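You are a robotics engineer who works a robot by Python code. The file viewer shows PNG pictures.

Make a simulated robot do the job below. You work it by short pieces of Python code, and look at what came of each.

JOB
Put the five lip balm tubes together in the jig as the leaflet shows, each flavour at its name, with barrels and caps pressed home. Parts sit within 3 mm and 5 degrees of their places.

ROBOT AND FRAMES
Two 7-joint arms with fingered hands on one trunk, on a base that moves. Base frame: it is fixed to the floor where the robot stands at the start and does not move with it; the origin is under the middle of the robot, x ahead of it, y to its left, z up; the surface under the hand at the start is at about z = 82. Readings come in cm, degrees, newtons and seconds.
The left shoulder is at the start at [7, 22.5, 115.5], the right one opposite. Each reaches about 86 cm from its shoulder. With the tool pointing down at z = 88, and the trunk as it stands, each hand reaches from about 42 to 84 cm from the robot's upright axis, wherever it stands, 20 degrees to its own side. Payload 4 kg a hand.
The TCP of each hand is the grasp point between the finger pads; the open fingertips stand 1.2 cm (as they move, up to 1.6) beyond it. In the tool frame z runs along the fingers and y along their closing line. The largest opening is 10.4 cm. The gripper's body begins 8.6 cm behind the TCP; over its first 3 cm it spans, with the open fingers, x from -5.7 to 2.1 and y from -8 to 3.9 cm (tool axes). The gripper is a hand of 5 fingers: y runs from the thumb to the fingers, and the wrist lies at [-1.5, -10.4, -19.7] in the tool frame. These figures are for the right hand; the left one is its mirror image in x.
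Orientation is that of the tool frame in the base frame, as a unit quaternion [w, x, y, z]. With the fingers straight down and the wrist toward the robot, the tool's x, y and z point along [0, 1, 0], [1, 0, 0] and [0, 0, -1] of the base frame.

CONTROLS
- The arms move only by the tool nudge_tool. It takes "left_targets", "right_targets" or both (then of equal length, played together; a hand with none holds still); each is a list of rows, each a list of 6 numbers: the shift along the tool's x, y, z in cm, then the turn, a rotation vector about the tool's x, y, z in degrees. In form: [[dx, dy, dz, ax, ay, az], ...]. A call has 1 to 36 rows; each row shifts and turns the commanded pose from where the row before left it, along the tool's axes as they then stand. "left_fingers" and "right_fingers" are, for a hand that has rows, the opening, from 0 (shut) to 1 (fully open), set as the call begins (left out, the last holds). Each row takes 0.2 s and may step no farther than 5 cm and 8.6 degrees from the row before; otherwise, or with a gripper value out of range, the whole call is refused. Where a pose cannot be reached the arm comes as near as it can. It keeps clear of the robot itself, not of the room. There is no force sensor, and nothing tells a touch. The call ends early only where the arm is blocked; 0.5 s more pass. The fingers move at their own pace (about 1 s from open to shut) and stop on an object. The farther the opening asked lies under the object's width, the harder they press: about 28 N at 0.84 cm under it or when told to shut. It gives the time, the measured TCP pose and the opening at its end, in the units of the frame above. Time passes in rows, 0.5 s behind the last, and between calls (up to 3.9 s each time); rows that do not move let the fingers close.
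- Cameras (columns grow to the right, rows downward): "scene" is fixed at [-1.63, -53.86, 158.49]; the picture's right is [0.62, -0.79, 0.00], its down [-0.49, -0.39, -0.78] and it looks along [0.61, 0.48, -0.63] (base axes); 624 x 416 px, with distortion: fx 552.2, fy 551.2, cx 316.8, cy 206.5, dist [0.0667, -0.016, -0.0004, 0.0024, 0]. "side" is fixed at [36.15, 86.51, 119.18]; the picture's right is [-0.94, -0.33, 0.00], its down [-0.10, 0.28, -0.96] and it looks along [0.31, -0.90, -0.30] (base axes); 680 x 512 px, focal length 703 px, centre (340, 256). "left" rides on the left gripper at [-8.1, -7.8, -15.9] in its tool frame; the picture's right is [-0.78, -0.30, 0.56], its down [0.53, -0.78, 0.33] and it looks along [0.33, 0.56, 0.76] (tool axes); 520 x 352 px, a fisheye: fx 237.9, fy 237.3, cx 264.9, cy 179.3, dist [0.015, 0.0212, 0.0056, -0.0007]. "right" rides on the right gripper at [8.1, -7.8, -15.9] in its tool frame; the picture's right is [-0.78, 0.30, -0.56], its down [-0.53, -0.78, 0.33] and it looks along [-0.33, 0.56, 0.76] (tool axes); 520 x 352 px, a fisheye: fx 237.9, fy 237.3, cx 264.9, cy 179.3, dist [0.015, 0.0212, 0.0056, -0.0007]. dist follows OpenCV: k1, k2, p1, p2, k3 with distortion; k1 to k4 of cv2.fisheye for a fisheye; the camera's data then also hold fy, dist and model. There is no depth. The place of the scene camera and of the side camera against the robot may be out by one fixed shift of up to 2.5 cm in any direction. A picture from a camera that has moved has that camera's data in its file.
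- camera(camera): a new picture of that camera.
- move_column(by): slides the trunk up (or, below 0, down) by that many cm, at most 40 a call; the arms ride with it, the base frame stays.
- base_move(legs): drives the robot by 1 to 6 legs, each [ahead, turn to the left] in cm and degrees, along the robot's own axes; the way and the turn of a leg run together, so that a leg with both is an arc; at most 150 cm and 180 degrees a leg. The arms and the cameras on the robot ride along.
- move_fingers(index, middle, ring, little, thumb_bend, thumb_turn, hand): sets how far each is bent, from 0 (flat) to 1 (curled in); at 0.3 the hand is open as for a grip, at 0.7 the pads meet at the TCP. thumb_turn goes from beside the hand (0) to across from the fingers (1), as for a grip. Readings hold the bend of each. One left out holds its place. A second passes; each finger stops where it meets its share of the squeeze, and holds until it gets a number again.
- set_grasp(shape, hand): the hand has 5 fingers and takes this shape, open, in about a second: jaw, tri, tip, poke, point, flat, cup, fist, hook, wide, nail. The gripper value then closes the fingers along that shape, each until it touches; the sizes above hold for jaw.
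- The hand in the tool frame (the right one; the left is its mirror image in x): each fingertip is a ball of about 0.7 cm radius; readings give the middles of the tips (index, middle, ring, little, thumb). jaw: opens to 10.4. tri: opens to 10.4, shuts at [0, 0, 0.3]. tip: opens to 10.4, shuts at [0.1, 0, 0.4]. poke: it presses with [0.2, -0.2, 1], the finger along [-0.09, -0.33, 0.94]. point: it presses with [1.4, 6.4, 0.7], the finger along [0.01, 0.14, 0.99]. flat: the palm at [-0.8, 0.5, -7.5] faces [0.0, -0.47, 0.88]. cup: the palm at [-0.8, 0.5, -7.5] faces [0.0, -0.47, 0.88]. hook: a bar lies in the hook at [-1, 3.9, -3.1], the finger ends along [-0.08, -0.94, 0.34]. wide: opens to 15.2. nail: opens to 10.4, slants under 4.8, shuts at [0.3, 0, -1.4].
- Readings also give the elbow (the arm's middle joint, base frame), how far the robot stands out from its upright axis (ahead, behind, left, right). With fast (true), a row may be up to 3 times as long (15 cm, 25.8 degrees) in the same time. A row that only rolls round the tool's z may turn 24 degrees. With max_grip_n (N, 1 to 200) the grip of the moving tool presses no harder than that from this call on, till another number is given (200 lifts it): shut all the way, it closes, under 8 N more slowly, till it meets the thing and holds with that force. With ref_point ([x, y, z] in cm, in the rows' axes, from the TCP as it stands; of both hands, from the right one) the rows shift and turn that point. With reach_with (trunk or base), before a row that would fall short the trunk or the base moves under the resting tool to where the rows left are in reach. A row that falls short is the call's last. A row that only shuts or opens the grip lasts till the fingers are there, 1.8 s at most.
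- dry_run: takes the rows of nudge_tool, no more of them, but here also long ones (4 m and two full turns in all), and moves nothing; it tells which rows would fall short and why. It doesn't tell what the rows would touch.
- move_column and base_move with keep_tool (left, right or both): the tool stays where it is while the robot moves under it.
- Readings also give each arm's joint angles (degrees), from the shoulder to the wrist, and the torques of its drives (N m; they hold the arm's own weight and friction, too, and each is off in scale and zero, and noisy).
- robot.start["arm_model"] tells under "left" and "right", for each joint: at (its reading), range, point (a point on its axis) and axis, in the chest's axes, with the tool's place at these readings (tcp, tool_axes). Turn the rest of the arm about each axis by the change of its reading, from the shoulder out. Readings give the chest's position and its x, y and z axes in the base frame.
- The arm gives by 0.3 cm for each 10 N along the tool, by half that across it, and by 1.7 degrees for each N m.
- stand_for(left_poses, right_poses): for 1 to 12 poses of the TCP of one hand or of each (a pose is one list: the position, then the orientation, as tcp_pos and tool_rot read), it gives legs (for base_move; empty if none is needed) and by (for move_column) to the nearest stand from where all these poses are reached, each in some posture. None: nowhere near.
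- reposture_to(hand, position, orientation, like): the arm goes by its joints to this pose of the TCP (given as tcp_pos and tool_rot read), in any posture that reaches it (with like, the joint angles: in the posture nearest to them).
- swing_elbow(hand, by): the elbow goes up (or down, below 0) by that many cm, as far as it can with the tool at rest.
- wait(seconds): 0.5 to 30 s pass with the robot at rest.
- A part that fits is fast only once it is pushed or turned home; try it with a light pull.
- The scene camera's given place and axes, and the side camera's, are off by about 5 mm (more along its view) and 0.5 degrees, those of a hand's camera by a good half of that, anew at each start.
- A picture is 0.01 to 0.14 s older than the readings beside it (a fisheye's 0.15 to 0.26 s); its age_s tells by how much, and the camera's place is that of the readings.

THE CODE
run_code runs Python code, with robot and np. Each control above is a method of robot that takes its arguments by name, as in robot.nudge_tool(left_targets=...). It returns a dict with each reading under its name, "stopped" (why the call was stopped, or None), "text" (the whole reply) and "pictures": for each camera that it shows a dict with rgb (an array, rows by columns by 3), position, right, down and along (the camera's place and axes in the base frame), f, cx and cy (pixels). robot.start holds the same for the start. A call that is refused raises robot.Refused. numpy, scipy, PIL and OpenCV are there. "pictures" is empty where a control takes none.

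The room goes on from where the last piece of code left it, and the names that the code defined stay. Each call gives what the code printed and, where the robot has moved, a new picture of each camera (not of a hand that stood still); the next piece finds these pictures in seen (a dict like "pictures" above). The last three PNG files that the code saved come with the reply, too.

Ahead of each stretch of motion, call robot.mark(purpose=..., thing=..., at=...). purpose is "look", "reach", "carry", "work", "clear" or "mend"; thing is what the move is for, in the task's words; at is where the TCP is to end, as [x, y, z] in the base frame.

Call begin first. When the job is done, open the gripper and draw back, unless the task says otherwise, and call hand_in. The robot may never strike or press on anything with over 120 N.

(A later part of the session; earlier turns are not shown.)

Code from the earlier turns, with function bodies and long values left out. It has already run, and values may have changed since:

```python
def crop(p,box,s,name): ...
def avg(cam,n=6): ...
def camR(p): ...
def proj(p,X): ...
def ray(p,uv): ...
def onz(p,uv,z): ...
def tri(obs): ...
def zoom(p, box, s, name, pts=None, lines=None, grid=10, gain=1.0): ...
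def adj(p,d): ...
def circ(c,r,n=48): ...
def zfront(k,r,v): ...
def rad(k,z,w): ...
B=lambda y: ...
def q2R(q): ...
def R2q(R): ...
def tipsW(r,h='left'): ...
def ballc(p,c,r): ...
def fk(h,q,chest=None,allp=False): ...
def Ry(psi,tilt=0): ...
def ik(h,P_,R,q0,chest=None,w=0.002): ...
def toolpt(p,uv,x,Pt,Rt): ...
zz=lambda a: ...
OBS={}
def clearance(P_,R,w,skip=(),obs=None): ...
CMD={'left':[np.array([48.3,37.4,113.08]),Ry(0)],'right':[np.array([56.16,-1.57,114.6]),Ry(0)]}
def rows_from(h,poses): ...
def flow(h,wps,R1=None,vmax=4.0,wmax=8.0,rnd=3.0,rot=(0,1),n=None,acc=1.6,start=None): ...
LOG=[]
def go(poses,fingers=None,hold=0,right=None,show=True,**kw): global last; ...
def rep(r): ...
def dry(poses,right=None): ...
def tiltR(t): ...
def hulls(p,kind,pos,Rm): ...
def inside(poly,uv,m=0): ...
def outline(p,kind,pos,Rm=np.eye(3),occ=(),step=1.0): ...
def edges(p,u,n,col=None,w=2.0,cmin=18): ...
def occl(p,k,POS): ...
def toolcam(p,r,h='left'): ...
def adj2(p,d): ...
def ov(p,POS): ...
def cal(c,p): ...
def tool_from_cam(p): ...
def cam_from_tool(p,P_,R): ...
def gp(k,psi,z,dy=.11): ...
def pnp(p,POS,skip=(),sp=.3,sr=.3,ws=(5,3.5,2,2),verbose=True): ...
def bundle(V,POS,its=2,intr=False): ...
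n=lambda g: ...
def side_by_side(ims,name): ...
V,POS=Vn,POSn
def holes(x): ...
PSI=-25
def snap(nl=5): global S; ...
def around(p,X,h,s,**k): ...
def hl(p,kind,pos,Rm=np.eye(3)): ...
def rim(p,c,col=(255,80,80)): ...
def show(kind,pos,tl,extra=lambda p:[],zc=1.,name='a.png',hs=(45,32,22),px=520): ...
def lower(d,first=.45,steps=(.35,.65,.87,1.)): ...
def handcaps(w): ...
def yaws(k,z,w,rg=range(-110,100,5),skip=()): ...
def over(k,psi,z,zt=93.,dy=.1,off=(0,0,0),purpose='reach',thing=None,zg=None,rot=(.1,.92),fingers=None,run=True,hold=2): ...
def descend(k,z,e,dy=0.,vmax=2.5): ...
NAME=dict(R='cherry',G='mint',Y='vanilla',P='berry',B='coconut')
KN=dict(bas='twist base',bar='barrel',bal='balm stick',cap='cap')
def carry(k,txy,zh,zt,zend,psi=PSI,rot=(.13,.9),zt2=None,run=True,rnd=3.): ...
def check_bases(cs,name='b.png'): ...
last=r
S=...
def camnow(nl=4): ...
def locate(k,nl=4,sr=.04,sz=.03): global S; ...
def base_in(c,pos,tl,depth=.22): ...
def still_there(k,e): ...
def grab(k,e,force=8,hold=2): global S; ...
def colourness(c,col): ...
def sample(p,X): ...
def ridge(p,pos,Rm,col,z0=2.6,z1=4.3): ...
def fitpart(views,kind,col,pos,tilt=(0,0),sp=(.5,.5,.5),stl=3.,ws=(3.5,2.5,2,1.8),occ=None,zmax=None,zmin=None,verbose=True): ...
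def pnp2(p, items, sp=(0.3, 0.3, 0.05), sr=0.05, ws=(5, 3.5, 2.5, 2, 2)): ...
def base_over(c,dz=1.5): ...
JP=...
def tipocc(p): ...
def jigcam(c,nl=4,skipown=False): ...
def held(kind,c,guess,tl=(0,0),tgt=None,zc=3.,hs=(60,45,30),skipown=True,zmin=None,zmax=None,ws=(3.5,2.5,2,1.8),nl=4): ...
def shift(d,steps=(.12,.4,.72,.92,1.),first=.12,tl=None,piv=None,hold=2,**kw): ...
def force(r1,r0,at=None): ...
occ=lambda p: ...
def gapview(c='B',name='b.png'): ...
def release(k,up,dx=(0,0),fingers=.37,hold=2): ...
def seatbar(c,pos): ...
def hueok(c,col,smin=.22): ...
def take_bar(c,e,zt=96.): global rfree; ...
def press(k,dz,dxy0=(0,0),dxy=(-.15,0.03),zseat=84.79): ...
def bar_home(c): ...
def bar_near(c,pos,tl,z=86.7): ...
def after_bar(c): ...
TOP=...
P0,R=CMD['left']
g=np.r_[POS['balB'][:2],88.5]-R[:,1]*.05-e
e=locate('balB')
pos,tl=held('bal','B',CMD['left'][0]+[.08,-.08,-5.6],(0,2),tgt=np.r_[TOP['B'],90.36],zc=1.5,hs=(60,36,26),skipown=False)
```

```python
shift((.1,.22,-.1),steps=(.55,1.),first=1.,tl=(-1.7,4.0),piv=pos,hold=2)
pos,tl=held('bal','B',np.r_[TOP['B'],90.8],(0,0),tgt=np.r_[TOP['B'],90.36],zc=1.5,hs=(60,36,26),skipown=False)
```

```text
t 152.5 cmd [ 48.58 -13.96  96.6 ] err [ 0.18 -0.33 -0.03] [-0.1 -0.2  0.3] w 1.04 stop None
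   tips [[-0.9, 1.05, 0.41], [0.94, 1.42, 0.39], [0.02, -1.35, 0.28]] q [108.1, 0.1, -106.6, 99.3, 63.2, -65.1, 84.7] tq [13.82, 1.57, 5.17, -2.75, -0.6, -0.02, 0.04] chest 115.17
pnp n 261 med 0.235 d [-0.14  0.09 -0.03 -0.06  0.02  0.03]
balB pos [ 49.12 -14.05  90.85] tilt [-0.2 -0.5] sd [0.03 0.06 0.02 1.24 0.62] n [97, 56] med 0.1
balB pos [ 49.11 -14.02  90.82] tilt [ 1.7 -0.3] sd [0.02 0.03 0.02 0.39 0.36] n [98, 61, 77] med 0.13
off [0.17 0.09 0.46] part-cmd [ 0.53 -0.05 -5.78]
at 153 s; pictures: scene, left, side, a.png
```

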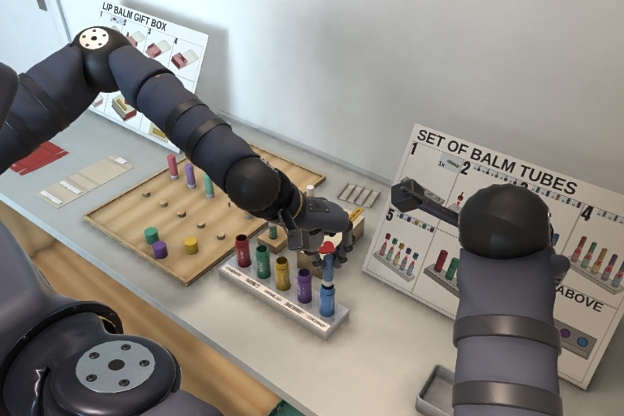

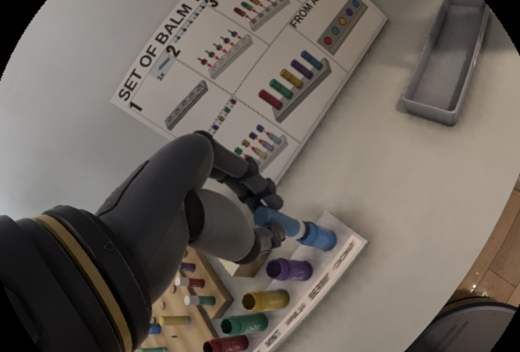

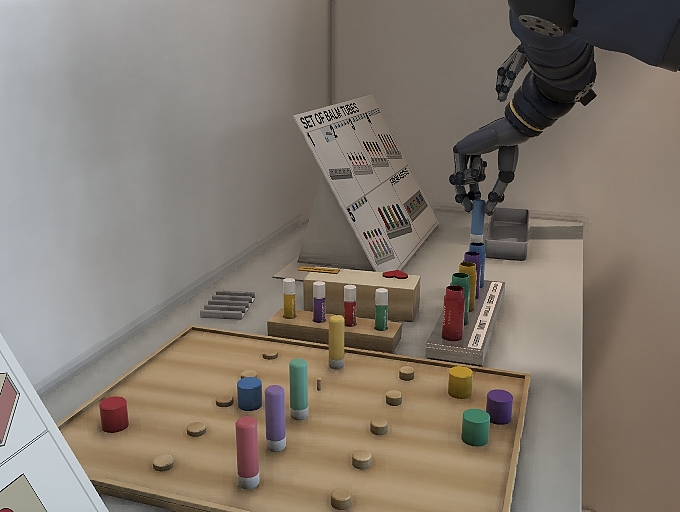

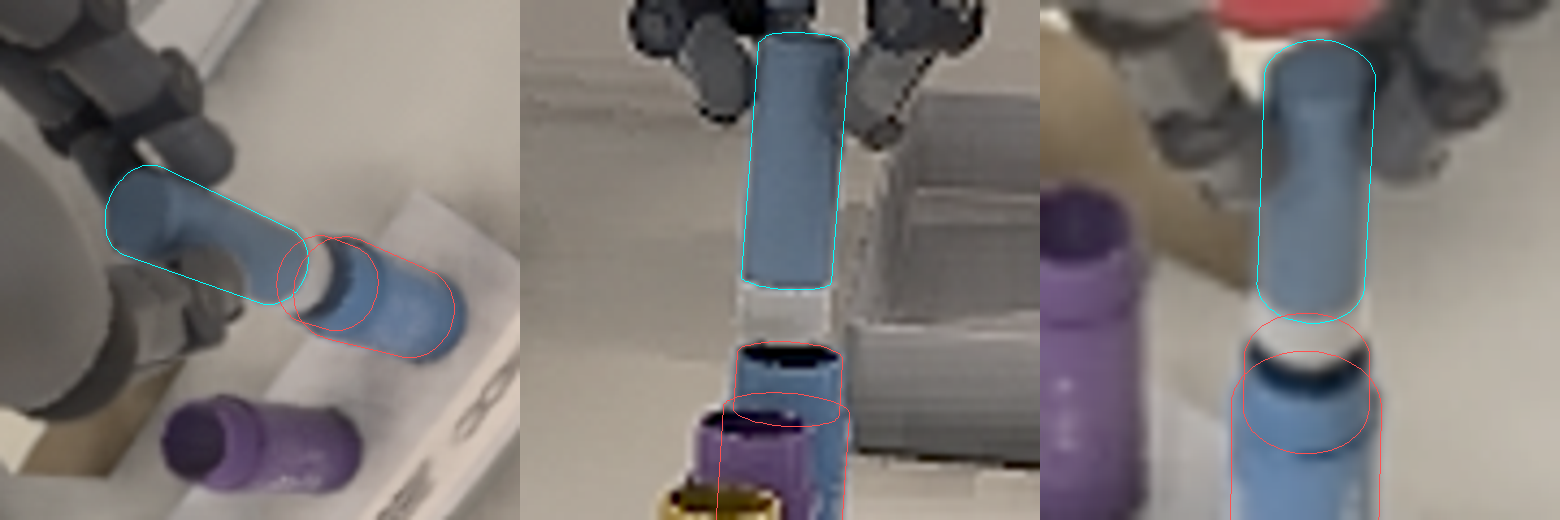

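```python
prev=None
for P_,R_,r in LOG:
    if abs(P_[0]-48.7)<1.2 and P_[1]<8:
        print(r['time'],np.round(P_,2),'err',np.round(np.array(r['left_tcp_pos'])-P_,2),'step',None if prev is None else np.round(P_-prev,2),'w',r['left_grip_width'])
    prev=P_
```

```text
12.1 [ 48.98 -14.03  86.6 ] err [ 0.14 -0.09  0.  ] step [ -6.63 -43.51   2.6 ] w 2.01
13.4 [ 48.74 -13.73  85.03] err [ 0.09 -0.11  0.32] step [-0.24  0.31 -1.57] w 2.07
14.2 [ 48.74 -13.73  85.23] err [ 0.18 -0.02  0.27] step [0.  0.  0.2] w 2.81
25.5 [48.67 -8.77 86.6 ] err [ 0.33 -0.14  0.08] step [-16.02 -46.44   2.49] w 1.99
26.6 [48.56 -8.75 85.13] err [ 0.27 -0.06  0.27] step [-0.11  0.01 -1.47] w 2.02
28.2 [48.56 -8.75 85.23] err [ 0.02 -0.12  0.12] step [0.  0.  0.1] w 3.38
40.1 [48.53 -3.77 86.6 ] err [ 0.07 -0.2   0.18] step [-22.75 -19.68   2.46] w 1.93
41.3 [48.53 -3.74 85.04] err [ 0.04 -0.21  0.16] step [-0.01  0.03 -1.56] w 1.93
43.0 [48.53 -3.74 85.14] err [ 0.11 -0.07  0.05] step [0.  0.  0.1] w 3.83
51.6 [48.45  1.23 86.6 ] err [-0.02  0.02 -0.02] step [-18.29 -18.83   2.43] w 2.11
53.0 [48.7   1.12 85.24] err [-0.05 -0.17 -0.01] step [ 0.24 -0.11 -1.36] w 2.08
54.7 [48.7   1.12 85.34] err [ 0.02 -0.07 -0.1 ] step [0.  0.  0.1] w 3.21
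62.7 [48.51  6.17 86.6 ] err [0.25 0.11 0.18] step [ -1.21 -17.84   2.36] w 1.97
63.9 [48.34  5.95 85.06] err [ 0.14 -0.04  0.21] step [-0.17 -0.22 -1.54] w 2.01
65.6 [48.34  5.95 85.16] err [ 0.16 -0.01  0.04] step [0.  0.  0.1] w 3.34
75.0 [ 48.71 -13.9   92.9 ] err [-0.2  -0.07  0.26] step [  7.56 -47.15   6.17] w 1.45
76.5 [ 49.1  -14.07  89.69] err [ 0.11 -0.03  0.14] step [ 0.39 -0.17 -3.21] w 1.47
77.4 [ 48.88 -14.1   89.34] err [ 0.   -0.03  0.39] step [-0.22 -0.03 -0.35] w 1.46
78.3 [ 48.82 -14.12  88.84] err [ 0.11 -0.26  0.6 ] step [-0.06 -0.02 -0.5 ] w 1.44
79.4 [ 48.74 -14.12  89.69] err [ 0.07 -0.13 -0.03] step [-0.08  0.    0.85] w 1.41
80.3 [ 48.74 -14.12  89.99] err [ 0.13 -0.01  0.03] step [0.  0.  0.3] w 1.38
82.0 [ 48.86 -14.04  88.15] err [0.13 0.01 0.87] step [ 0.12  0.08 -1.84] w 1.54
82.8 [ 48.74 -14.04  87.45] err [ 0.4  -0.06  1.21] step [-0.12  0.   -0.7 ] w 1.6
84.1 [ 48.86 -14.04  88.7 ] err [-0.05  0.07  0.06] step [0.12 0.   1.25] w 3.98
96.1 [48.84 -8.99 92.9 ] err [-0.03  0.02 -0.12] step [ -8.04 -49.37   6.2 ] w 1.7
97.6 [48.81 -9.03 90.  ] err [ 0.08 -0.07  0.03] step [-0.03 -0.04 -2.9 ] w 1.76
99.2 [48.66 -9.03 87.45] err [ 0.25 -0.2   1.07] step [-0.15  0.   -2.55] w 1.79
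100.5 [48.76 -9.03 88.7 ] err [ 0.09 -0.1  -0.03] step [0.1  0.   1.25] w 3.95
110.7 [48.83 -3.98 92.9 ] err [ 0.2   0.05 -0.08] step [-28.74 -28.89   6.1 ] w 1.71
112.4 [48.56 -4.12 90.49] err [ 0.15 -0.07  0.16] step [-0.27 -0.14 -2.41] w 1.66
114.2 [48.38 -3.85 87.41] err [ 0.19 -0.11  1.16] step [-0.18  0.27 -3.08] w 1.8
115.5 [48.53 -3.85 88.66] err [ 0.23  0.04 -0.04] step [0.15 0.   1.25] w 3.92
124.9 [48.64  0.9  92.9 ] err [-0.05 -0.14  0.15] step [-26.8  -29.63   6.1 ] w 1.41
126.4 [48.87  1.2  90.69] err [ 0.02 -0.08  0.15] step [ 0.23  0.3  -2.21] w 1.4
128.4 [48.69  1.2  87.29] err [ 0.14 -0.2   1.03] step [-0.18  0.   -3.4 ] w 1.48
129.6 [48.79  1.2  88.54] err [ 0.29 -0.1  -0.07] step [0.1  0.   1.25] w 3.87
138.3 [48.61  6.01 92.9 ] err [ 0.11  0.03 -0.11] step [  0.04 -28.17   6.15] w 1.8
139.8 [48.29  5.93 90.94] err [ 0.02 -0.01  0.19] step [-0.32 -0.08 -1.96] w 1.81
141.8 [48.19  5.97 87.39] err [ 0.19 -0.19  0.96] step [-0.1   0.04 -3.55] w 1.99
143.0 [48.29  5.97 88.64] err [ 0.08 -0.05  0.15] step [0.1  0.   1.25] w 3.53
151.6 [ 48.89 -14.01  96.7 ] err [-0.01 -0.26 -0.24] step [-11.07 -36.43   8.27] w 1.04
152.5 [ 48.58 -13.96  96.6 ] err [ 0.18 -0.33 -0.03] step [-0.31  0.05 -0.1 ] w 1.04
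at 153 s; pictures: none, as the robot has not moved
```

```python
rfree=last
shift((-.13,-.12,-1.2),steps=(.12,.35,.65,1.),first=.12,hold=2)
print(force(last,rfree))
pos,tl=held('bal','B',np.r_[TOP['B'],89.65],(0,0),tgt=np.r_[TOP['B'],90.36],zc=1.5,hs=(60,36,26),skipown=False)
```

```text
t 153.8 cmd [ 48.45 -14.08  95.4 ] err [ 0.07 -0.06 -0.06] [-0.1 -0.2  0.3] w 1.04 stop None
   tips [[-0.9, 1.05, 0.41], [0.94, 1.42, 0.39], [0.02, -1.35, 0.28]] q [107.0, -0.1, -107.4, 99.8, 61.5, -65.0, 86.0] tq [13.88, 1.39, 5.52, -2.58, -0.66, -0.11, 0.14] chest 115.17
(array([ 0.3, -0.1, -0.8]), array([-0.2 , -0.17,  0.07,  0.15, -0.04, -0.11,  0.09]))
pnp n 278 med 0.283 d [-0.27  0.19  0.4  -0.58  0.01 -0.23]
balB pos [ 48.87 -14.01  89.68] tilt [-0.6 -0.6] sd [0.04 0.07 0.02 1.37 0.67] n [98, 58] med 0.12
balB pos [ 48.83 -13.99  89.78] tilt [0.8 0.7] sd [0.03 0.03 0.03 0.41 0.45] n [88, 44, 85] med 0.19
off [-0.11  0.12 -0.58] part-cmd [ 0.37  0.09 -5.61]
at 154 s; pictures: scene, left, side, a.png
```

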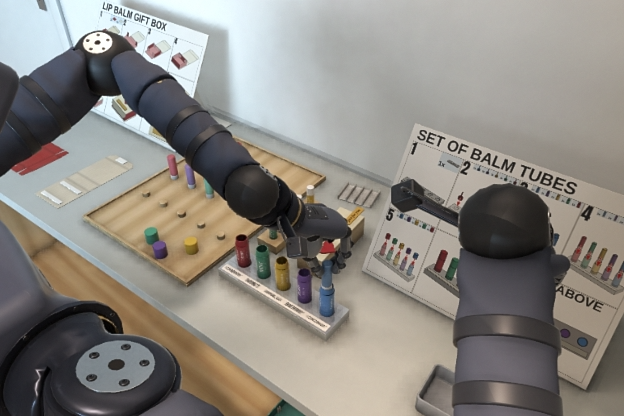

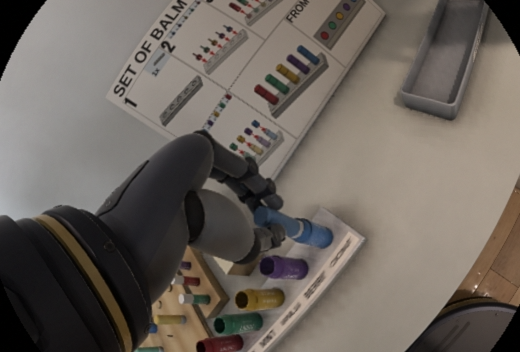

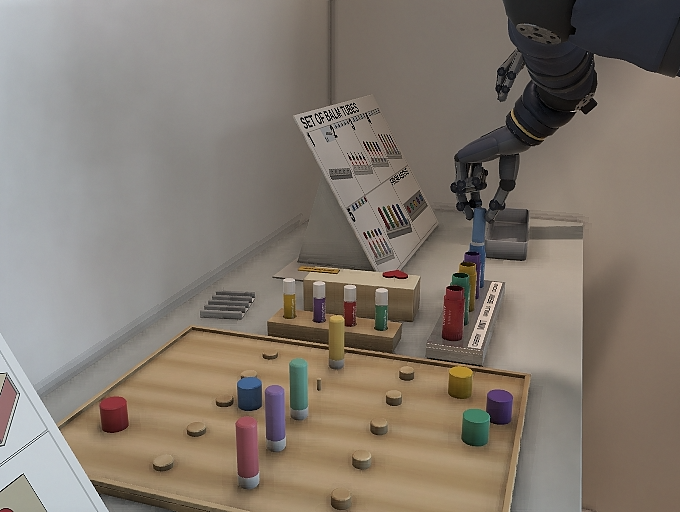

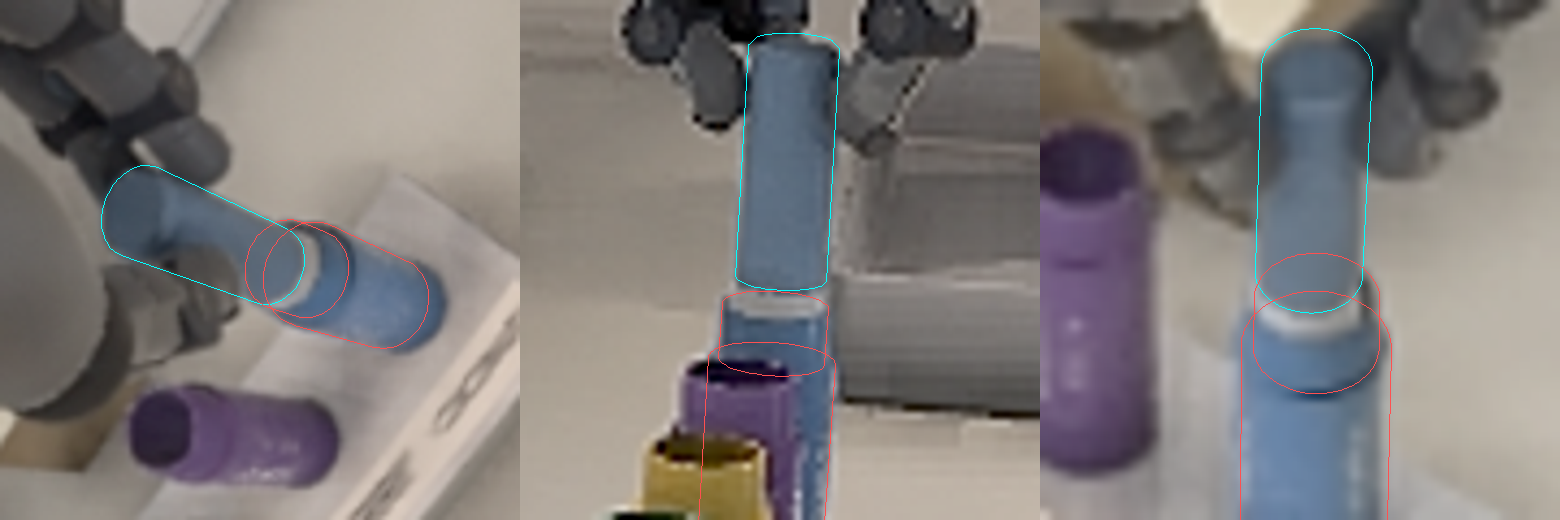

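```python
shift((.04,-.07,-3.9),steps=(.1,.27,.47,.67,.85,.96,1.),first=.27,hold=1)
print(force(last,rfree))
pos,tl=held('bal','B',np.r_[TOP['B'],85.8],(0,0),tgt=np.r_[TOP['B'],85.17],zc=4.5,hs=(50,30,22),skipown=True,zmin=4.9)
```

```text
t 155.9 cmd [ 48.49 -14.15  91.5 ] err [0.15 0.13 0.  ] [-0.1 -0.2  0.3] w 0.78 stop None
   tips [[-0.75, 1.01, 0.4], [0.94, 1.42, 0.39], [0.01, -1.46, 0.47]] q [103.3, -1.3, -110.9, 99.1, 56.5, -63.4, 89.2] tq [13.78, 1.2, 5.03, -1.91, -0.39, -0.08, 0.06] chest 115.37
(array([ 1.6, -0.9, -0.5]), array([ 0.15, -0.17, -0.13,  0.24, -0.05, -0.03,  0.04]))
pnp n 227 med 0.247 d [-0.11  0.04 -0.01 -0.19 -0.    0.01]
balB pos [ 49.5  -13.63  85.76] tilt [ 3.4 -5.7] sd [0.63 0.7  0.1  7.38 6.45] n [13, 23] med 0.1
balB pos [ 49.45 -13.85  85.82] tilt [ 1.4 -5.5] sd [0.4  0.41 0.06 4.25 4.17] n [18, 23, 43] med 0.13
off [0.51 0.26 0.65] part-cmd [ 0.95  0.31 -5.68]
at 156 s; pictures: scene, left, side, a.png
```

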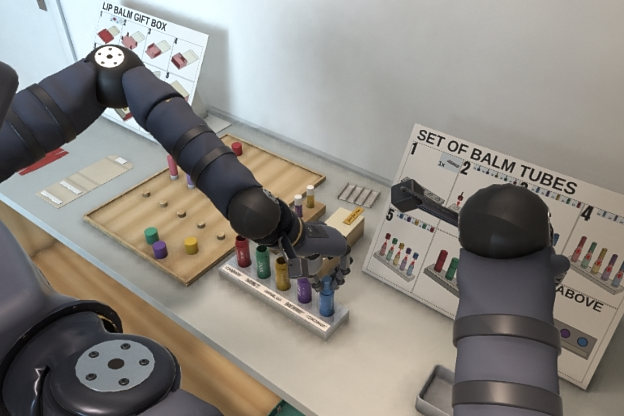

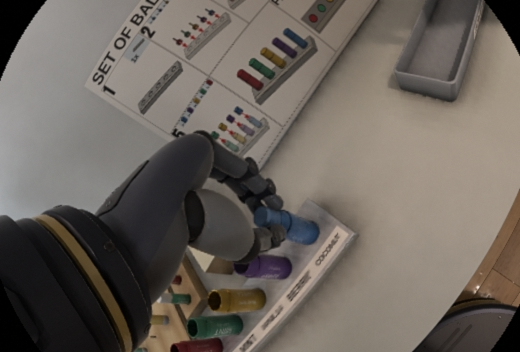

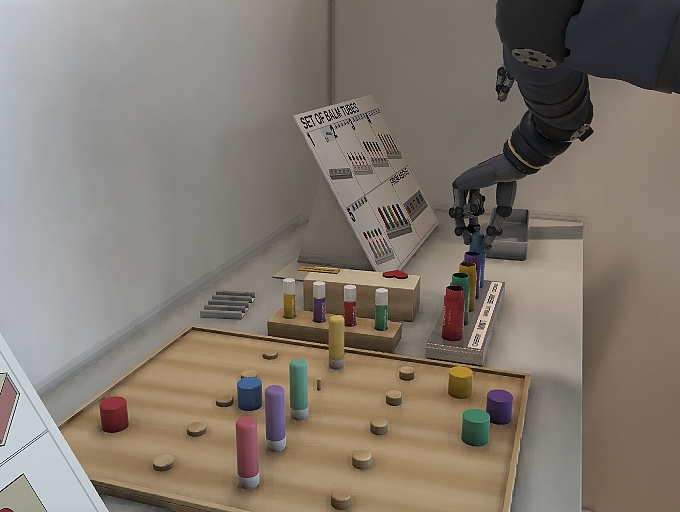

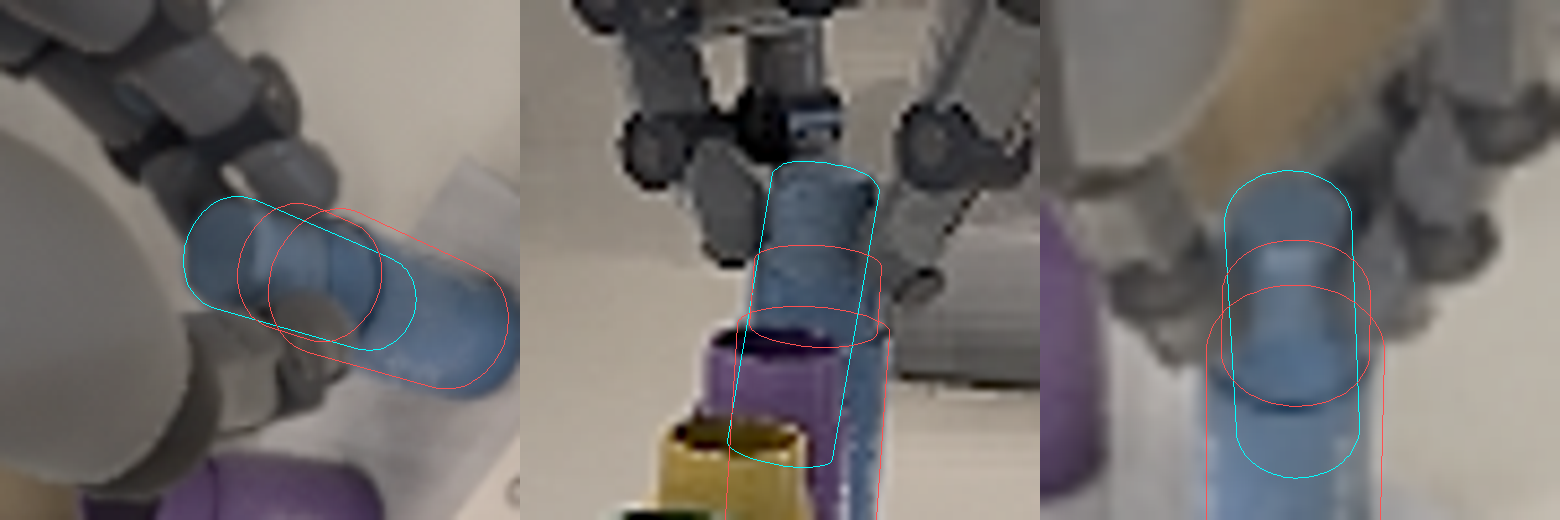

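```python
def letgo(k,fingers=.31):
    P0,R0=CMD['left']
    robot.mark(purpose='clear',thing=NAME[k[-1]]+' '+KN[k[:3]],at=[float(v) for v in np.round(P0+[0,0,4],1)])
    return go([],fingers=fingers,hold=2)
def baltop(c,z=85.2):
    snap(2);S['left']=jigcam(c,4,True)
    pos,tl=fitpart([S['side'],S['scene'],S['left']],'bal',c,np.r_[TOP[c],z],(0,0),sp=(.1,.1,.6),stl=.7,occ=tipocc,zmin=5.5,ws=(3.5,2.5,2,1.8))
    print('top',np.round(pos+tiltR(tl)@[0,0,6.18],2))
    show('bal',pos,tl,lambda p:[(l,(255,80,80)) for l in hl(p,'tube',JP[c])],zc=5,hs=(45,24,18));return pos
letgo('balB')
pos=baltop('B')
```

```text
t 157.7 cmd [ 48.49 -14.15  91.5 ] err [ 0.17  0.1  -0.09] [-0.1 -0.2  0.3] w 3.19 stop None
   tips [[-0.87, 2.28, 0.4], [0.88, 2.43, 0.43], [-0.02, -2.44, 0.26]] q [103.2, -1.3, -111.0, 99.0, 56.4, -63.3, 89.2] tq [14.11, 1.51, 5.28, -2.07, -0.68, -0.09, 0.11] chest 115.37
pnp n 183 med 0.244 d [ 0.25  0.19 -0.28 -0.02 -0.01  0.56]
balB pos [ 49.   -13.78  85.26] tilt [ 0.2 -0.3] sd [0.14 0.13 0.03 1.39 1.48] n [29, 20, 52] med 0.16
top [ 48.97 -13.8   91.44]
at 158 s; pictures: scene, left, side, a.png
```

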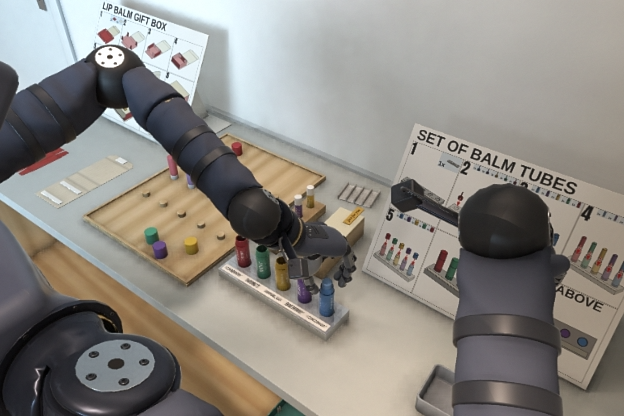

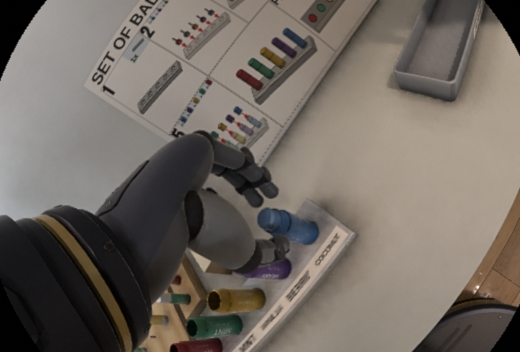

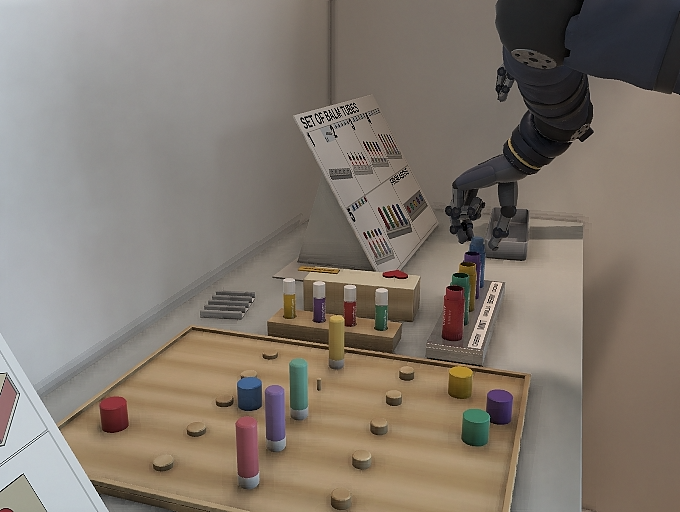

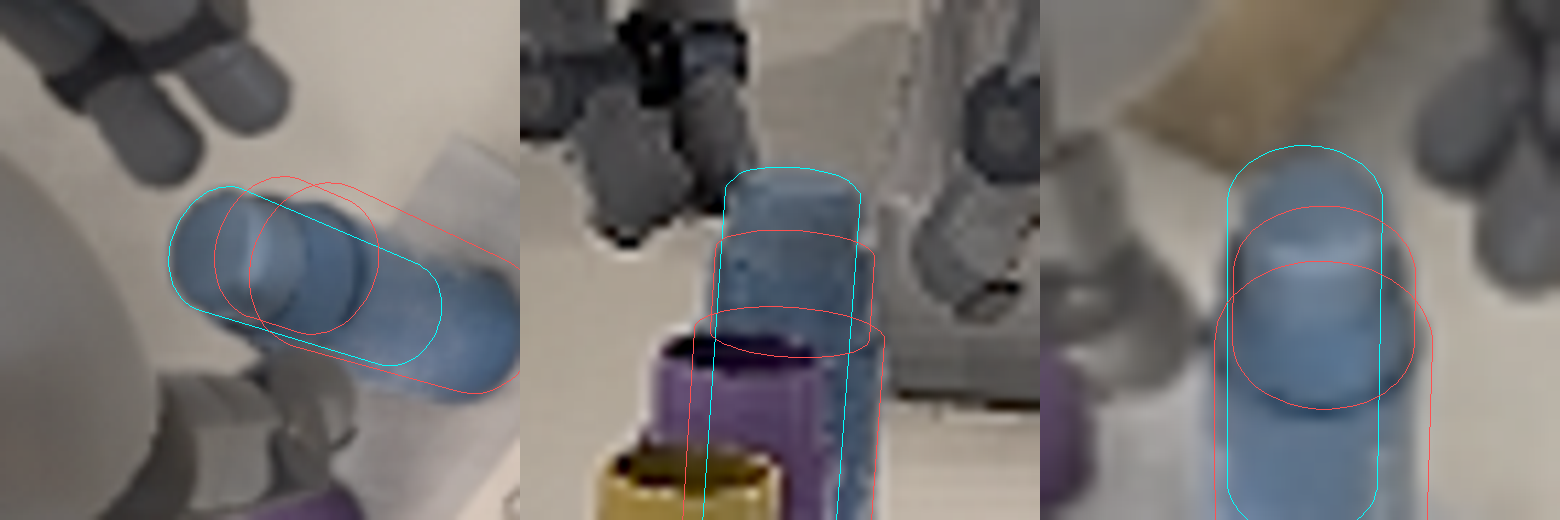

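```python
def seatbal(c): OBS['j'+c]=[(*JP[c][:2],1.3,90.4),(*JP[c][:2],.92,91.4)]
seatbal('B')
def tobal(c,psi=-25):
    k='bal'+c;g=gp(k,psi,90.7,.05)-[.2,-.15,0];P0=CMD['left'][0]
    pl=flow('left',[np.r_[P0[:2],95.6],np.r_[g[:2],94.],g],Ry(psi),rnd=2.6,vmax=4.4,rot=(.1,.9))
    print(len(pl),'rows',[round(clearance(a,b,3.3)[0],1) for a,b in pl])
    robot.mark(purpose='reach',thing=NAME[c]+' balm stick',at=[float(v) for v in np.round(np.r_[POS[k][:2],88.4],1)])
    go(pl,hold=2)
    return locate(k)
e=tobal('P')
```

```text
16 rows [np.float64(0.9), np.float64(2.8), np.float64(3.7), np.float64(3.6), np.float64(3.5), np.float64(3.6), np.float64(3.7), np.float64(4.8), np.float64(5.2), np.float64(4.8), np.float64(5.9), np.float64(4.4), np.float64(4.2), np.float64(3.5), np.float64(1.8), np.float64(1.3)]
t 161.4 cmd [59.82 34.44 90.7 ] err [ 0.11 -0.08  0.04] [-0.1 -0.2 -0. ] w 3.19 stop None
   tips [[-0.87, 2.28, 0.4], [0.88, 2.43, 0.43], [-0.02, -2.44, 0.26]] q [106.8, 62.6, -122.2, 91.1, 97.5, -35.5, 0.3] tq [12.61, -2.73, 5.92, -1.35, 0.02, 0.75, 0.14] chest 115.61
pnp n 369 med 0.107 d [ 0.06 -0.04  0.01  0.03 -0.01  0.18 -0.08]
tool-cmd [ 0.31 -0.17 -0.04] [-0.03 -0.12  0.18] tool-reading [ 0.2  -0.08 -0.08] part in tool [-0.03 -0.07  8.05]
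at 161 s; pictures: scene, left, side, a.png
```

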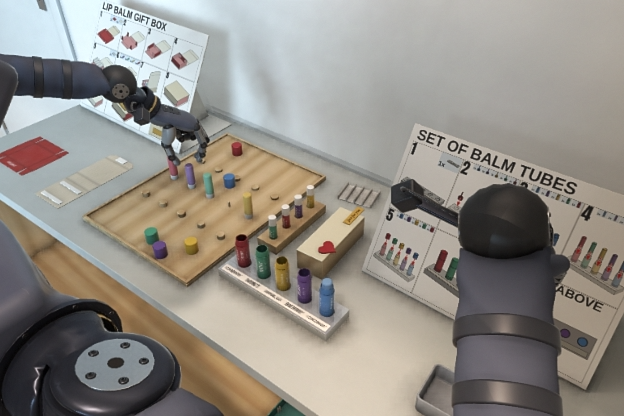

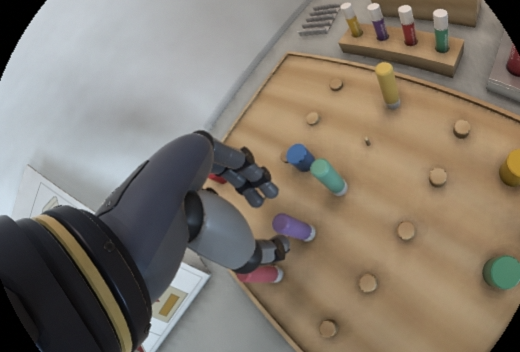

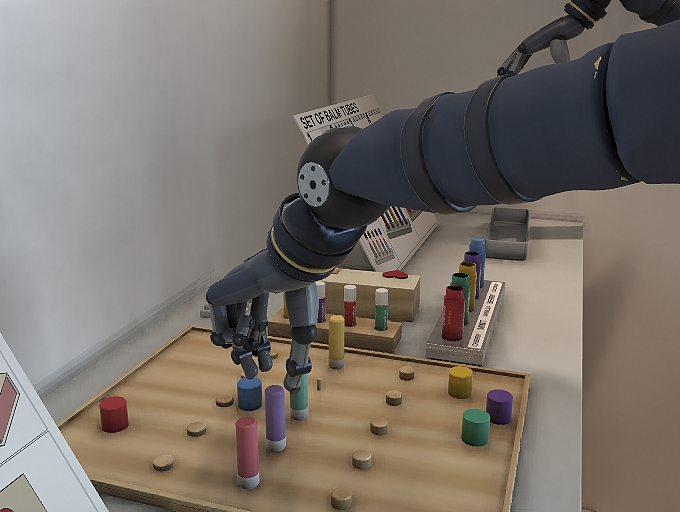

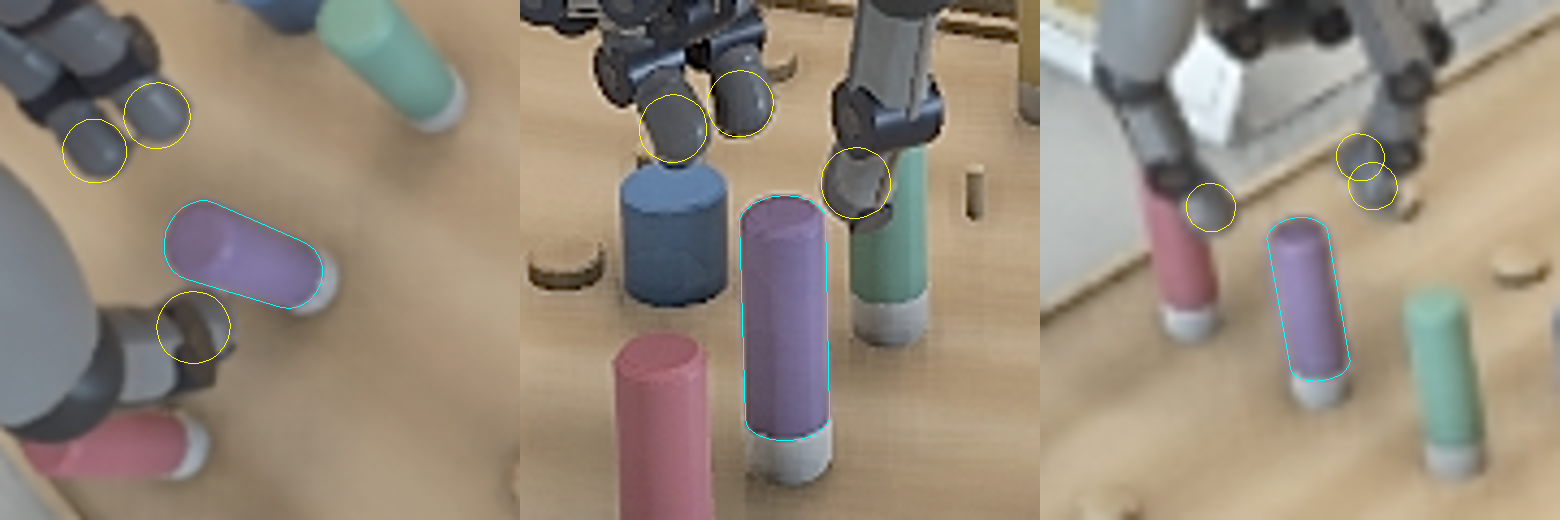

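```python
def pickbal(c,e,dx=.08,dy=.15,z=88.42):
    k='bal'+c;P0,R=CMD['left'];g=np.r_[POS[k][:2],z]-R[:,1]*dy-R[:,0]*dx-e*[1,1,0]
    go(flow('left',[np.r_[g[:2],P0[2]-.9],g],vmax=2.,acc=.8,rnd=.6),hold=0)
    a=grab(k,e,force=6)
    pos,tl=fitpart([S['side'],S['scene'],S['left']],'bal',c,POS[k].copy(),occ=tipocc,ws=(3,2.5,2,1.8))
    print('moved',np.round(pos-POS[k],2),'top in tool',np.round((pos+tiltR(tl)@[0,0,5.4]-a)@R,2));return a,pos,tl
a,pos,tl=pickbal('P',e)
```

```text
t 162.5 cmd [59.59 34.43 88.42] err [ 0.06  0.01 -0.18] [-0.  -0.2 -0. ] w 3.19 stop None
   tips [[-0.87, 2.28, 0.4], [0.88, 2.43, 0.43], [-0.02, -2.44, 0.26]] q [103.8, 62.5, -122.6, 91.0, 95.8, -32.5, 1.0] tq [12.05, -2.66, 5.87, -1.65, 0.04, 0.86, 0.14] chest 115.61
colour share 1.0
t 164.0 cmd [59.59 34.43 88.42] err [ 0.08  0.01 -0.17] [-0.1 -0.2 -0. ] w 1.23 stop None
   tips [[-0.85, 1.1, 0.34], [0.8, 1.24, 0.42], [-0.01, -1.5, 0.29]] q [103.8, 62.5, -122.6, 91.0, 95.8, -32.5, 1.0] tq [11.73, -2.16, 5.73, -1.53, 0.08, 0.72, 0.12] chest 115.61
pnp n 283 med 0.088 d [-0.04 -0.11  0.01  0.13  0.01  0.21 -0.13]
tool-cmd [ 0.17 -0.1  -0.26] part in tool [0.06 0.29 5.56]
balP pos [60.08 34.25 82.67] tilt [-1.7 -4. ] sd [0.02 0.02 0.01 0.26 0.31] n [156, 56, 107] med 0.15
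moved [ 0.01 -0.02  0.07] top in tool [ 0.04 -0.1   0.1 ]
at 164 s; pictures: scene, left, side, a.png
```

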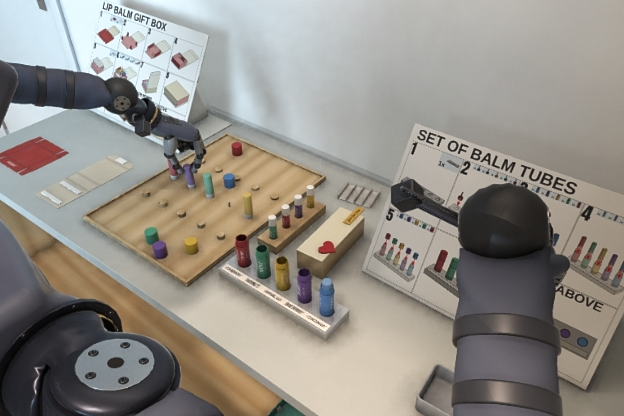

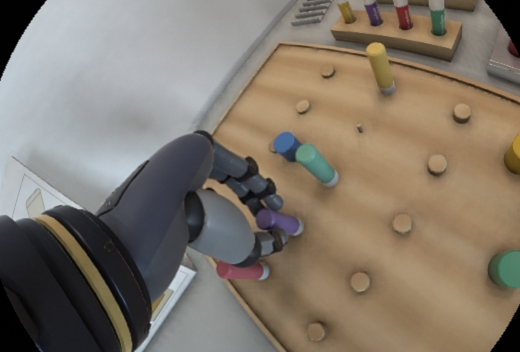

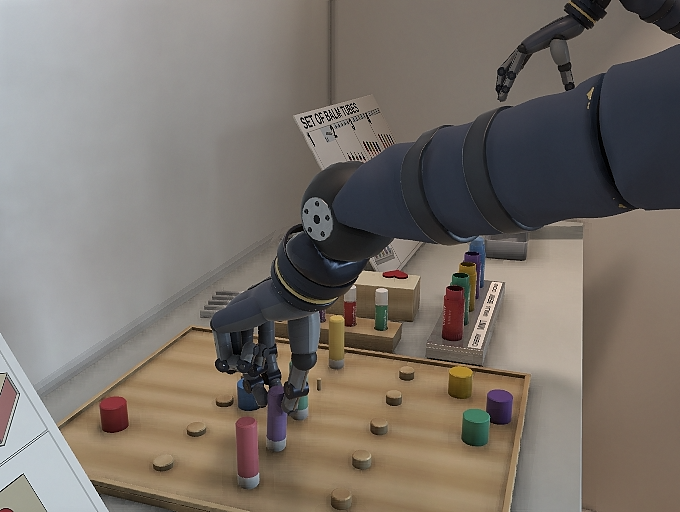

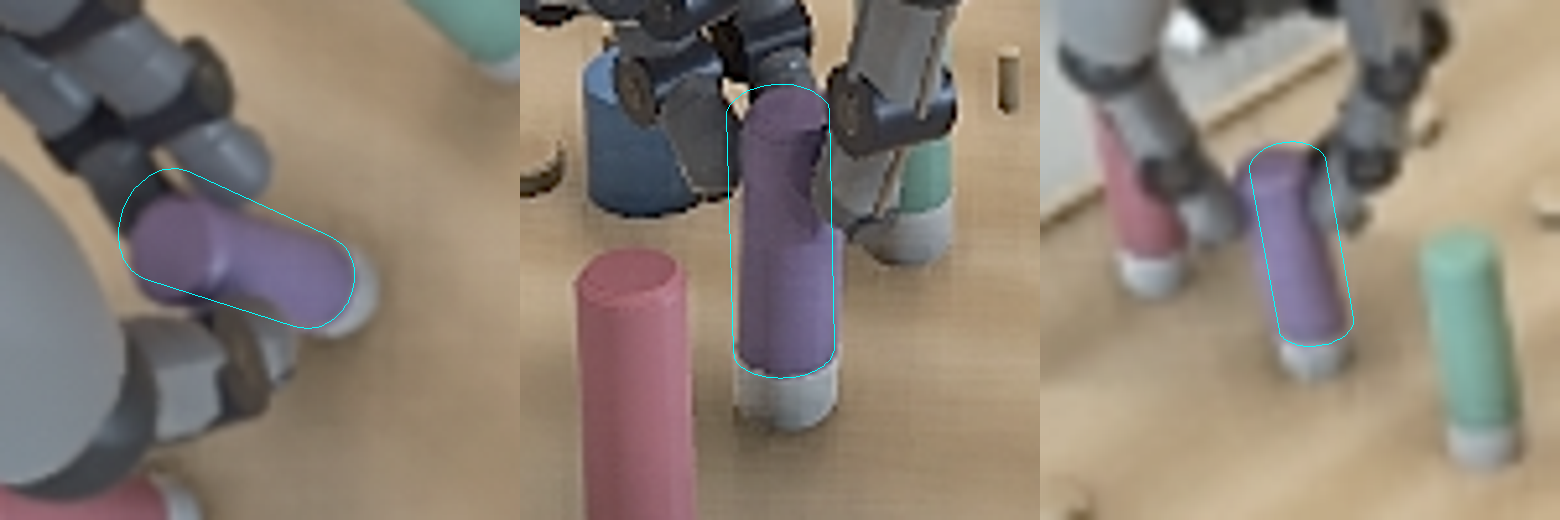

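```python
def carrybal(c,tl,off=(0,0),zh=96.7,zt=99.):
    k='bal'+c;P0=CMD['left'][0];R1=tiltR(-np.array(tl,float))@Ry(PSI);t=np.r_[TOP[c]-np.array(off),zh]-[.1,-.15,0]
    pl=flow('left',[np.r_[P0[:2],zt],np.r_[t[:2],zt],t],R1,rot=(.2,.9),rnd=2.8,vmax=4.3)
    ob=np.array([o for kk,L in OBS.items() if kk!='j'+c for o in L])
    cl=min((np.hypot(np.maximum(np.hypot(*(ob[:,:2]-a[:2]).T)-ob[:,2]-.91,0),np.maximum(a[2]-5.9-ob[:,3],0))).min() for a,b in pl)
    print(len(pl),'rows, stick clearance',round(cl,2))
    robot.mark(purpose='carry',thing=NAME[c]+' balm stick',at=[float(v) for v in np.round(np.r_[TOP[c],91.4],1)])
    go(pl,hold=2)
    return held('bal',c,np.r_[TOP[c],CMD['left'][0][2]-5.65],(0,0),tgt=np.r_[TOP[c],90.36],zc=1.5,hs=(60,36,26),skipown=False,ws=(4.5,3.5,2.5,2,1.8))
pos,tl=carrybal('P',(-2,-2.8),off=(-.07,.08))
```

```text
16 rows, stick clearance 2.7
t 167.8 cmd [48.8  -8.99 96.7 ] err [-0.02 -0.18  0.12] [-0.1 -0.1  0.3] w 1.01 stop None
   tips [[-0.9, 0.96, 0.27], [0.88, 1.08, 0.39], [-0.01, -1.5, 0.29]] q [114.4, 7.2, -112.4, 102.9, 74.8, -56.4, 79.3] tq [14.08, 2.34, 4.91, -2.94, -0.62, 0.14, 0.11] chest 115.38
pnp n 270 med 0.278 d [-0.27  0.19  0.05 -0.01 -0.01 -0.54]
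balP pos [48.86 -9.08 91.11] tilt [-0.6 -0. ] sd [0.03 0.05 0.02 1.03 0.7 ] n [100, 64] med 0.11
balP pos [48.87 -9.08 91.07] tilt [-0.  -0.6] sd [0.03 0.03 0.02 0.42 0.58] n [97, 63, 75] med 0.22
off [ 0.04 -0.02  0.71] part-cmd [ 0.07 -0.09 -5.63]
at 168 s; pictures: scene, left, side, a.png
```

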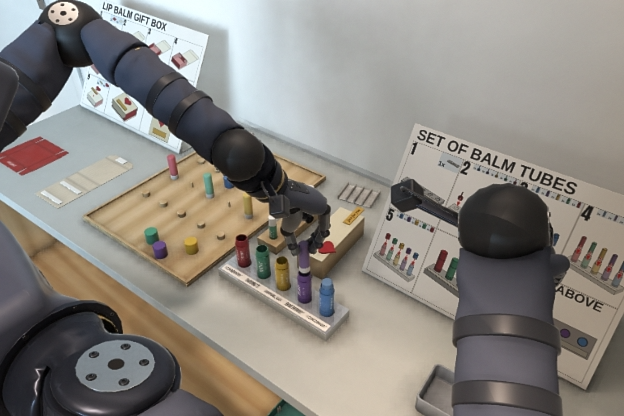

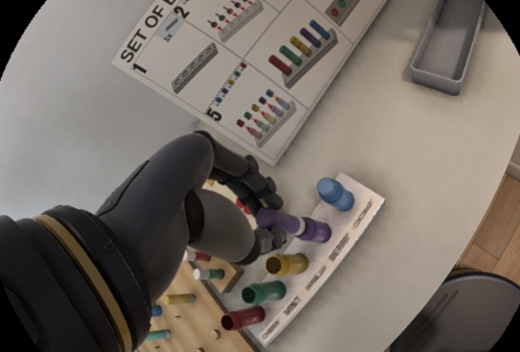

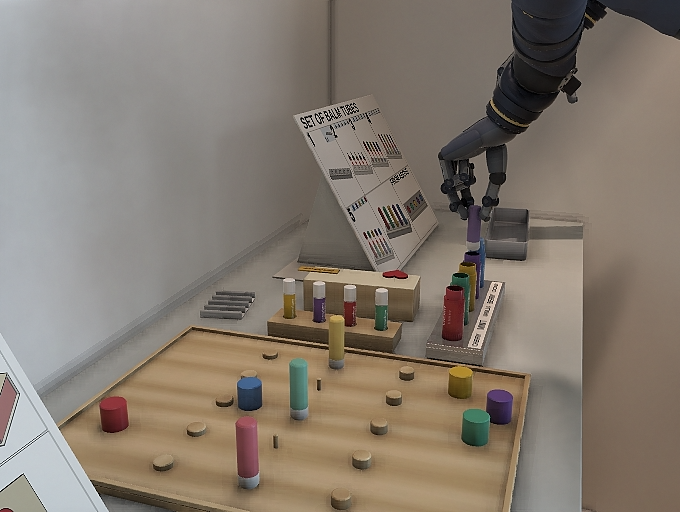

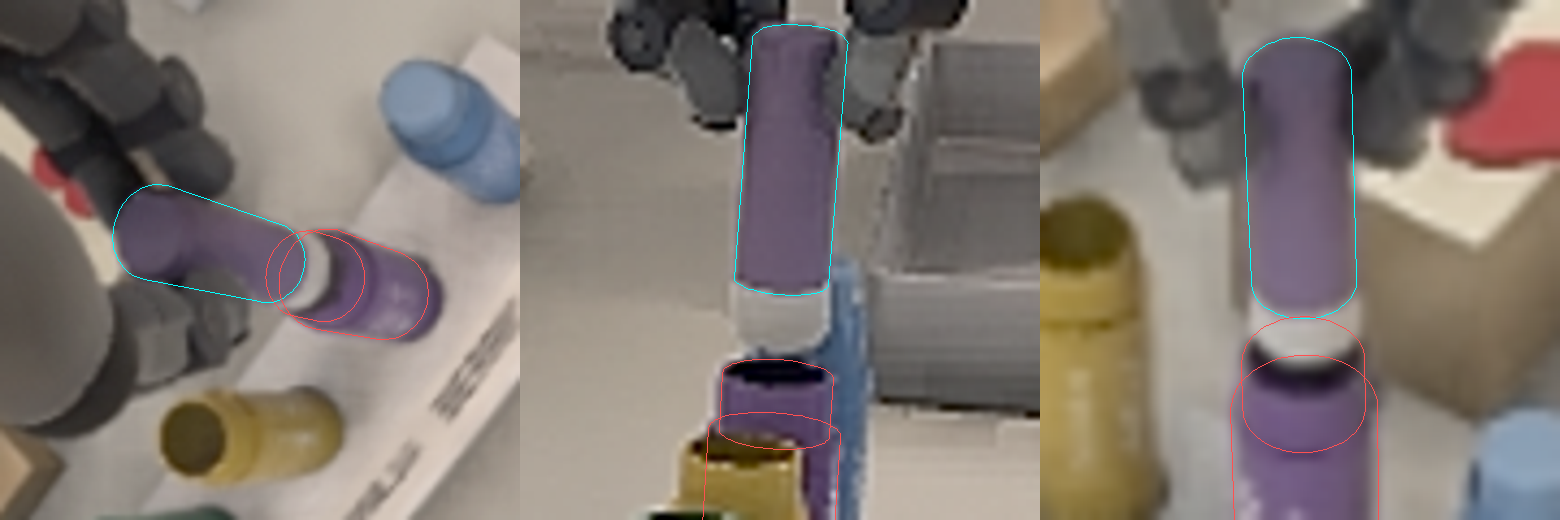

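```python
def enter(c,dxy,dz,tl=None,piv=None):
    global rfree
    rfree=last
    shift((*dxy,dz),steps=(.14,.4,.7,1.),first=.3,hold=1,tl=tl,piv=piv)
    print(force(last,rfree))
    snap(1);p,t=fitpart([S['side'],S['scene']],'bal',c,np.r_[TOP[c],CMD['left'][0][2]-5.7],(0,0),occ=tipocc)
    print('off',np.round(p-np.r_[TOP[c],90.36],2),'part-cmd',np.round(p-CMD['left'][0],2));show('bal',p,t,zc=1.5,hs=(60,36,26));return p,t
pos,tl=enter('P',(-.08,-.04),-1.5)
```

```text
t 169.0 cmd [48.72 -9.03 95.2 ] err [ 0.1   0.04 -0.03] [-0.1 -0.2  0.2] w 1.01 stop None
   tips [[-0.9, 0.96, 0.27], [0.88, 1.08, 0.39], [-0.01, -1.5, 0.29]] q [112.7, 6.7, -113.3, 103.0, 72.2, -56.0, 81.0] tq [13.52, 1.39, 5.02, -3.33, -0.47, 0.1, 0.06] chest 115.38
(array([0.2, 0.2, 0.6]), array([-0.26, -0.76,  0.24, -0.56,  0.08, -0.08, -0.05]))
balP pos [48.77 -9.09 89.53] tilt [0.1 0.3] sd [0.04 0.07 0.03 1.1  0.83] n [100, 56] med 0.18
off [-0.06 -0.03 -0.83] part-cmd [ 0.05 -0.06 -5.67]
at 169 s; pictures: scene, left, side, a.png
```

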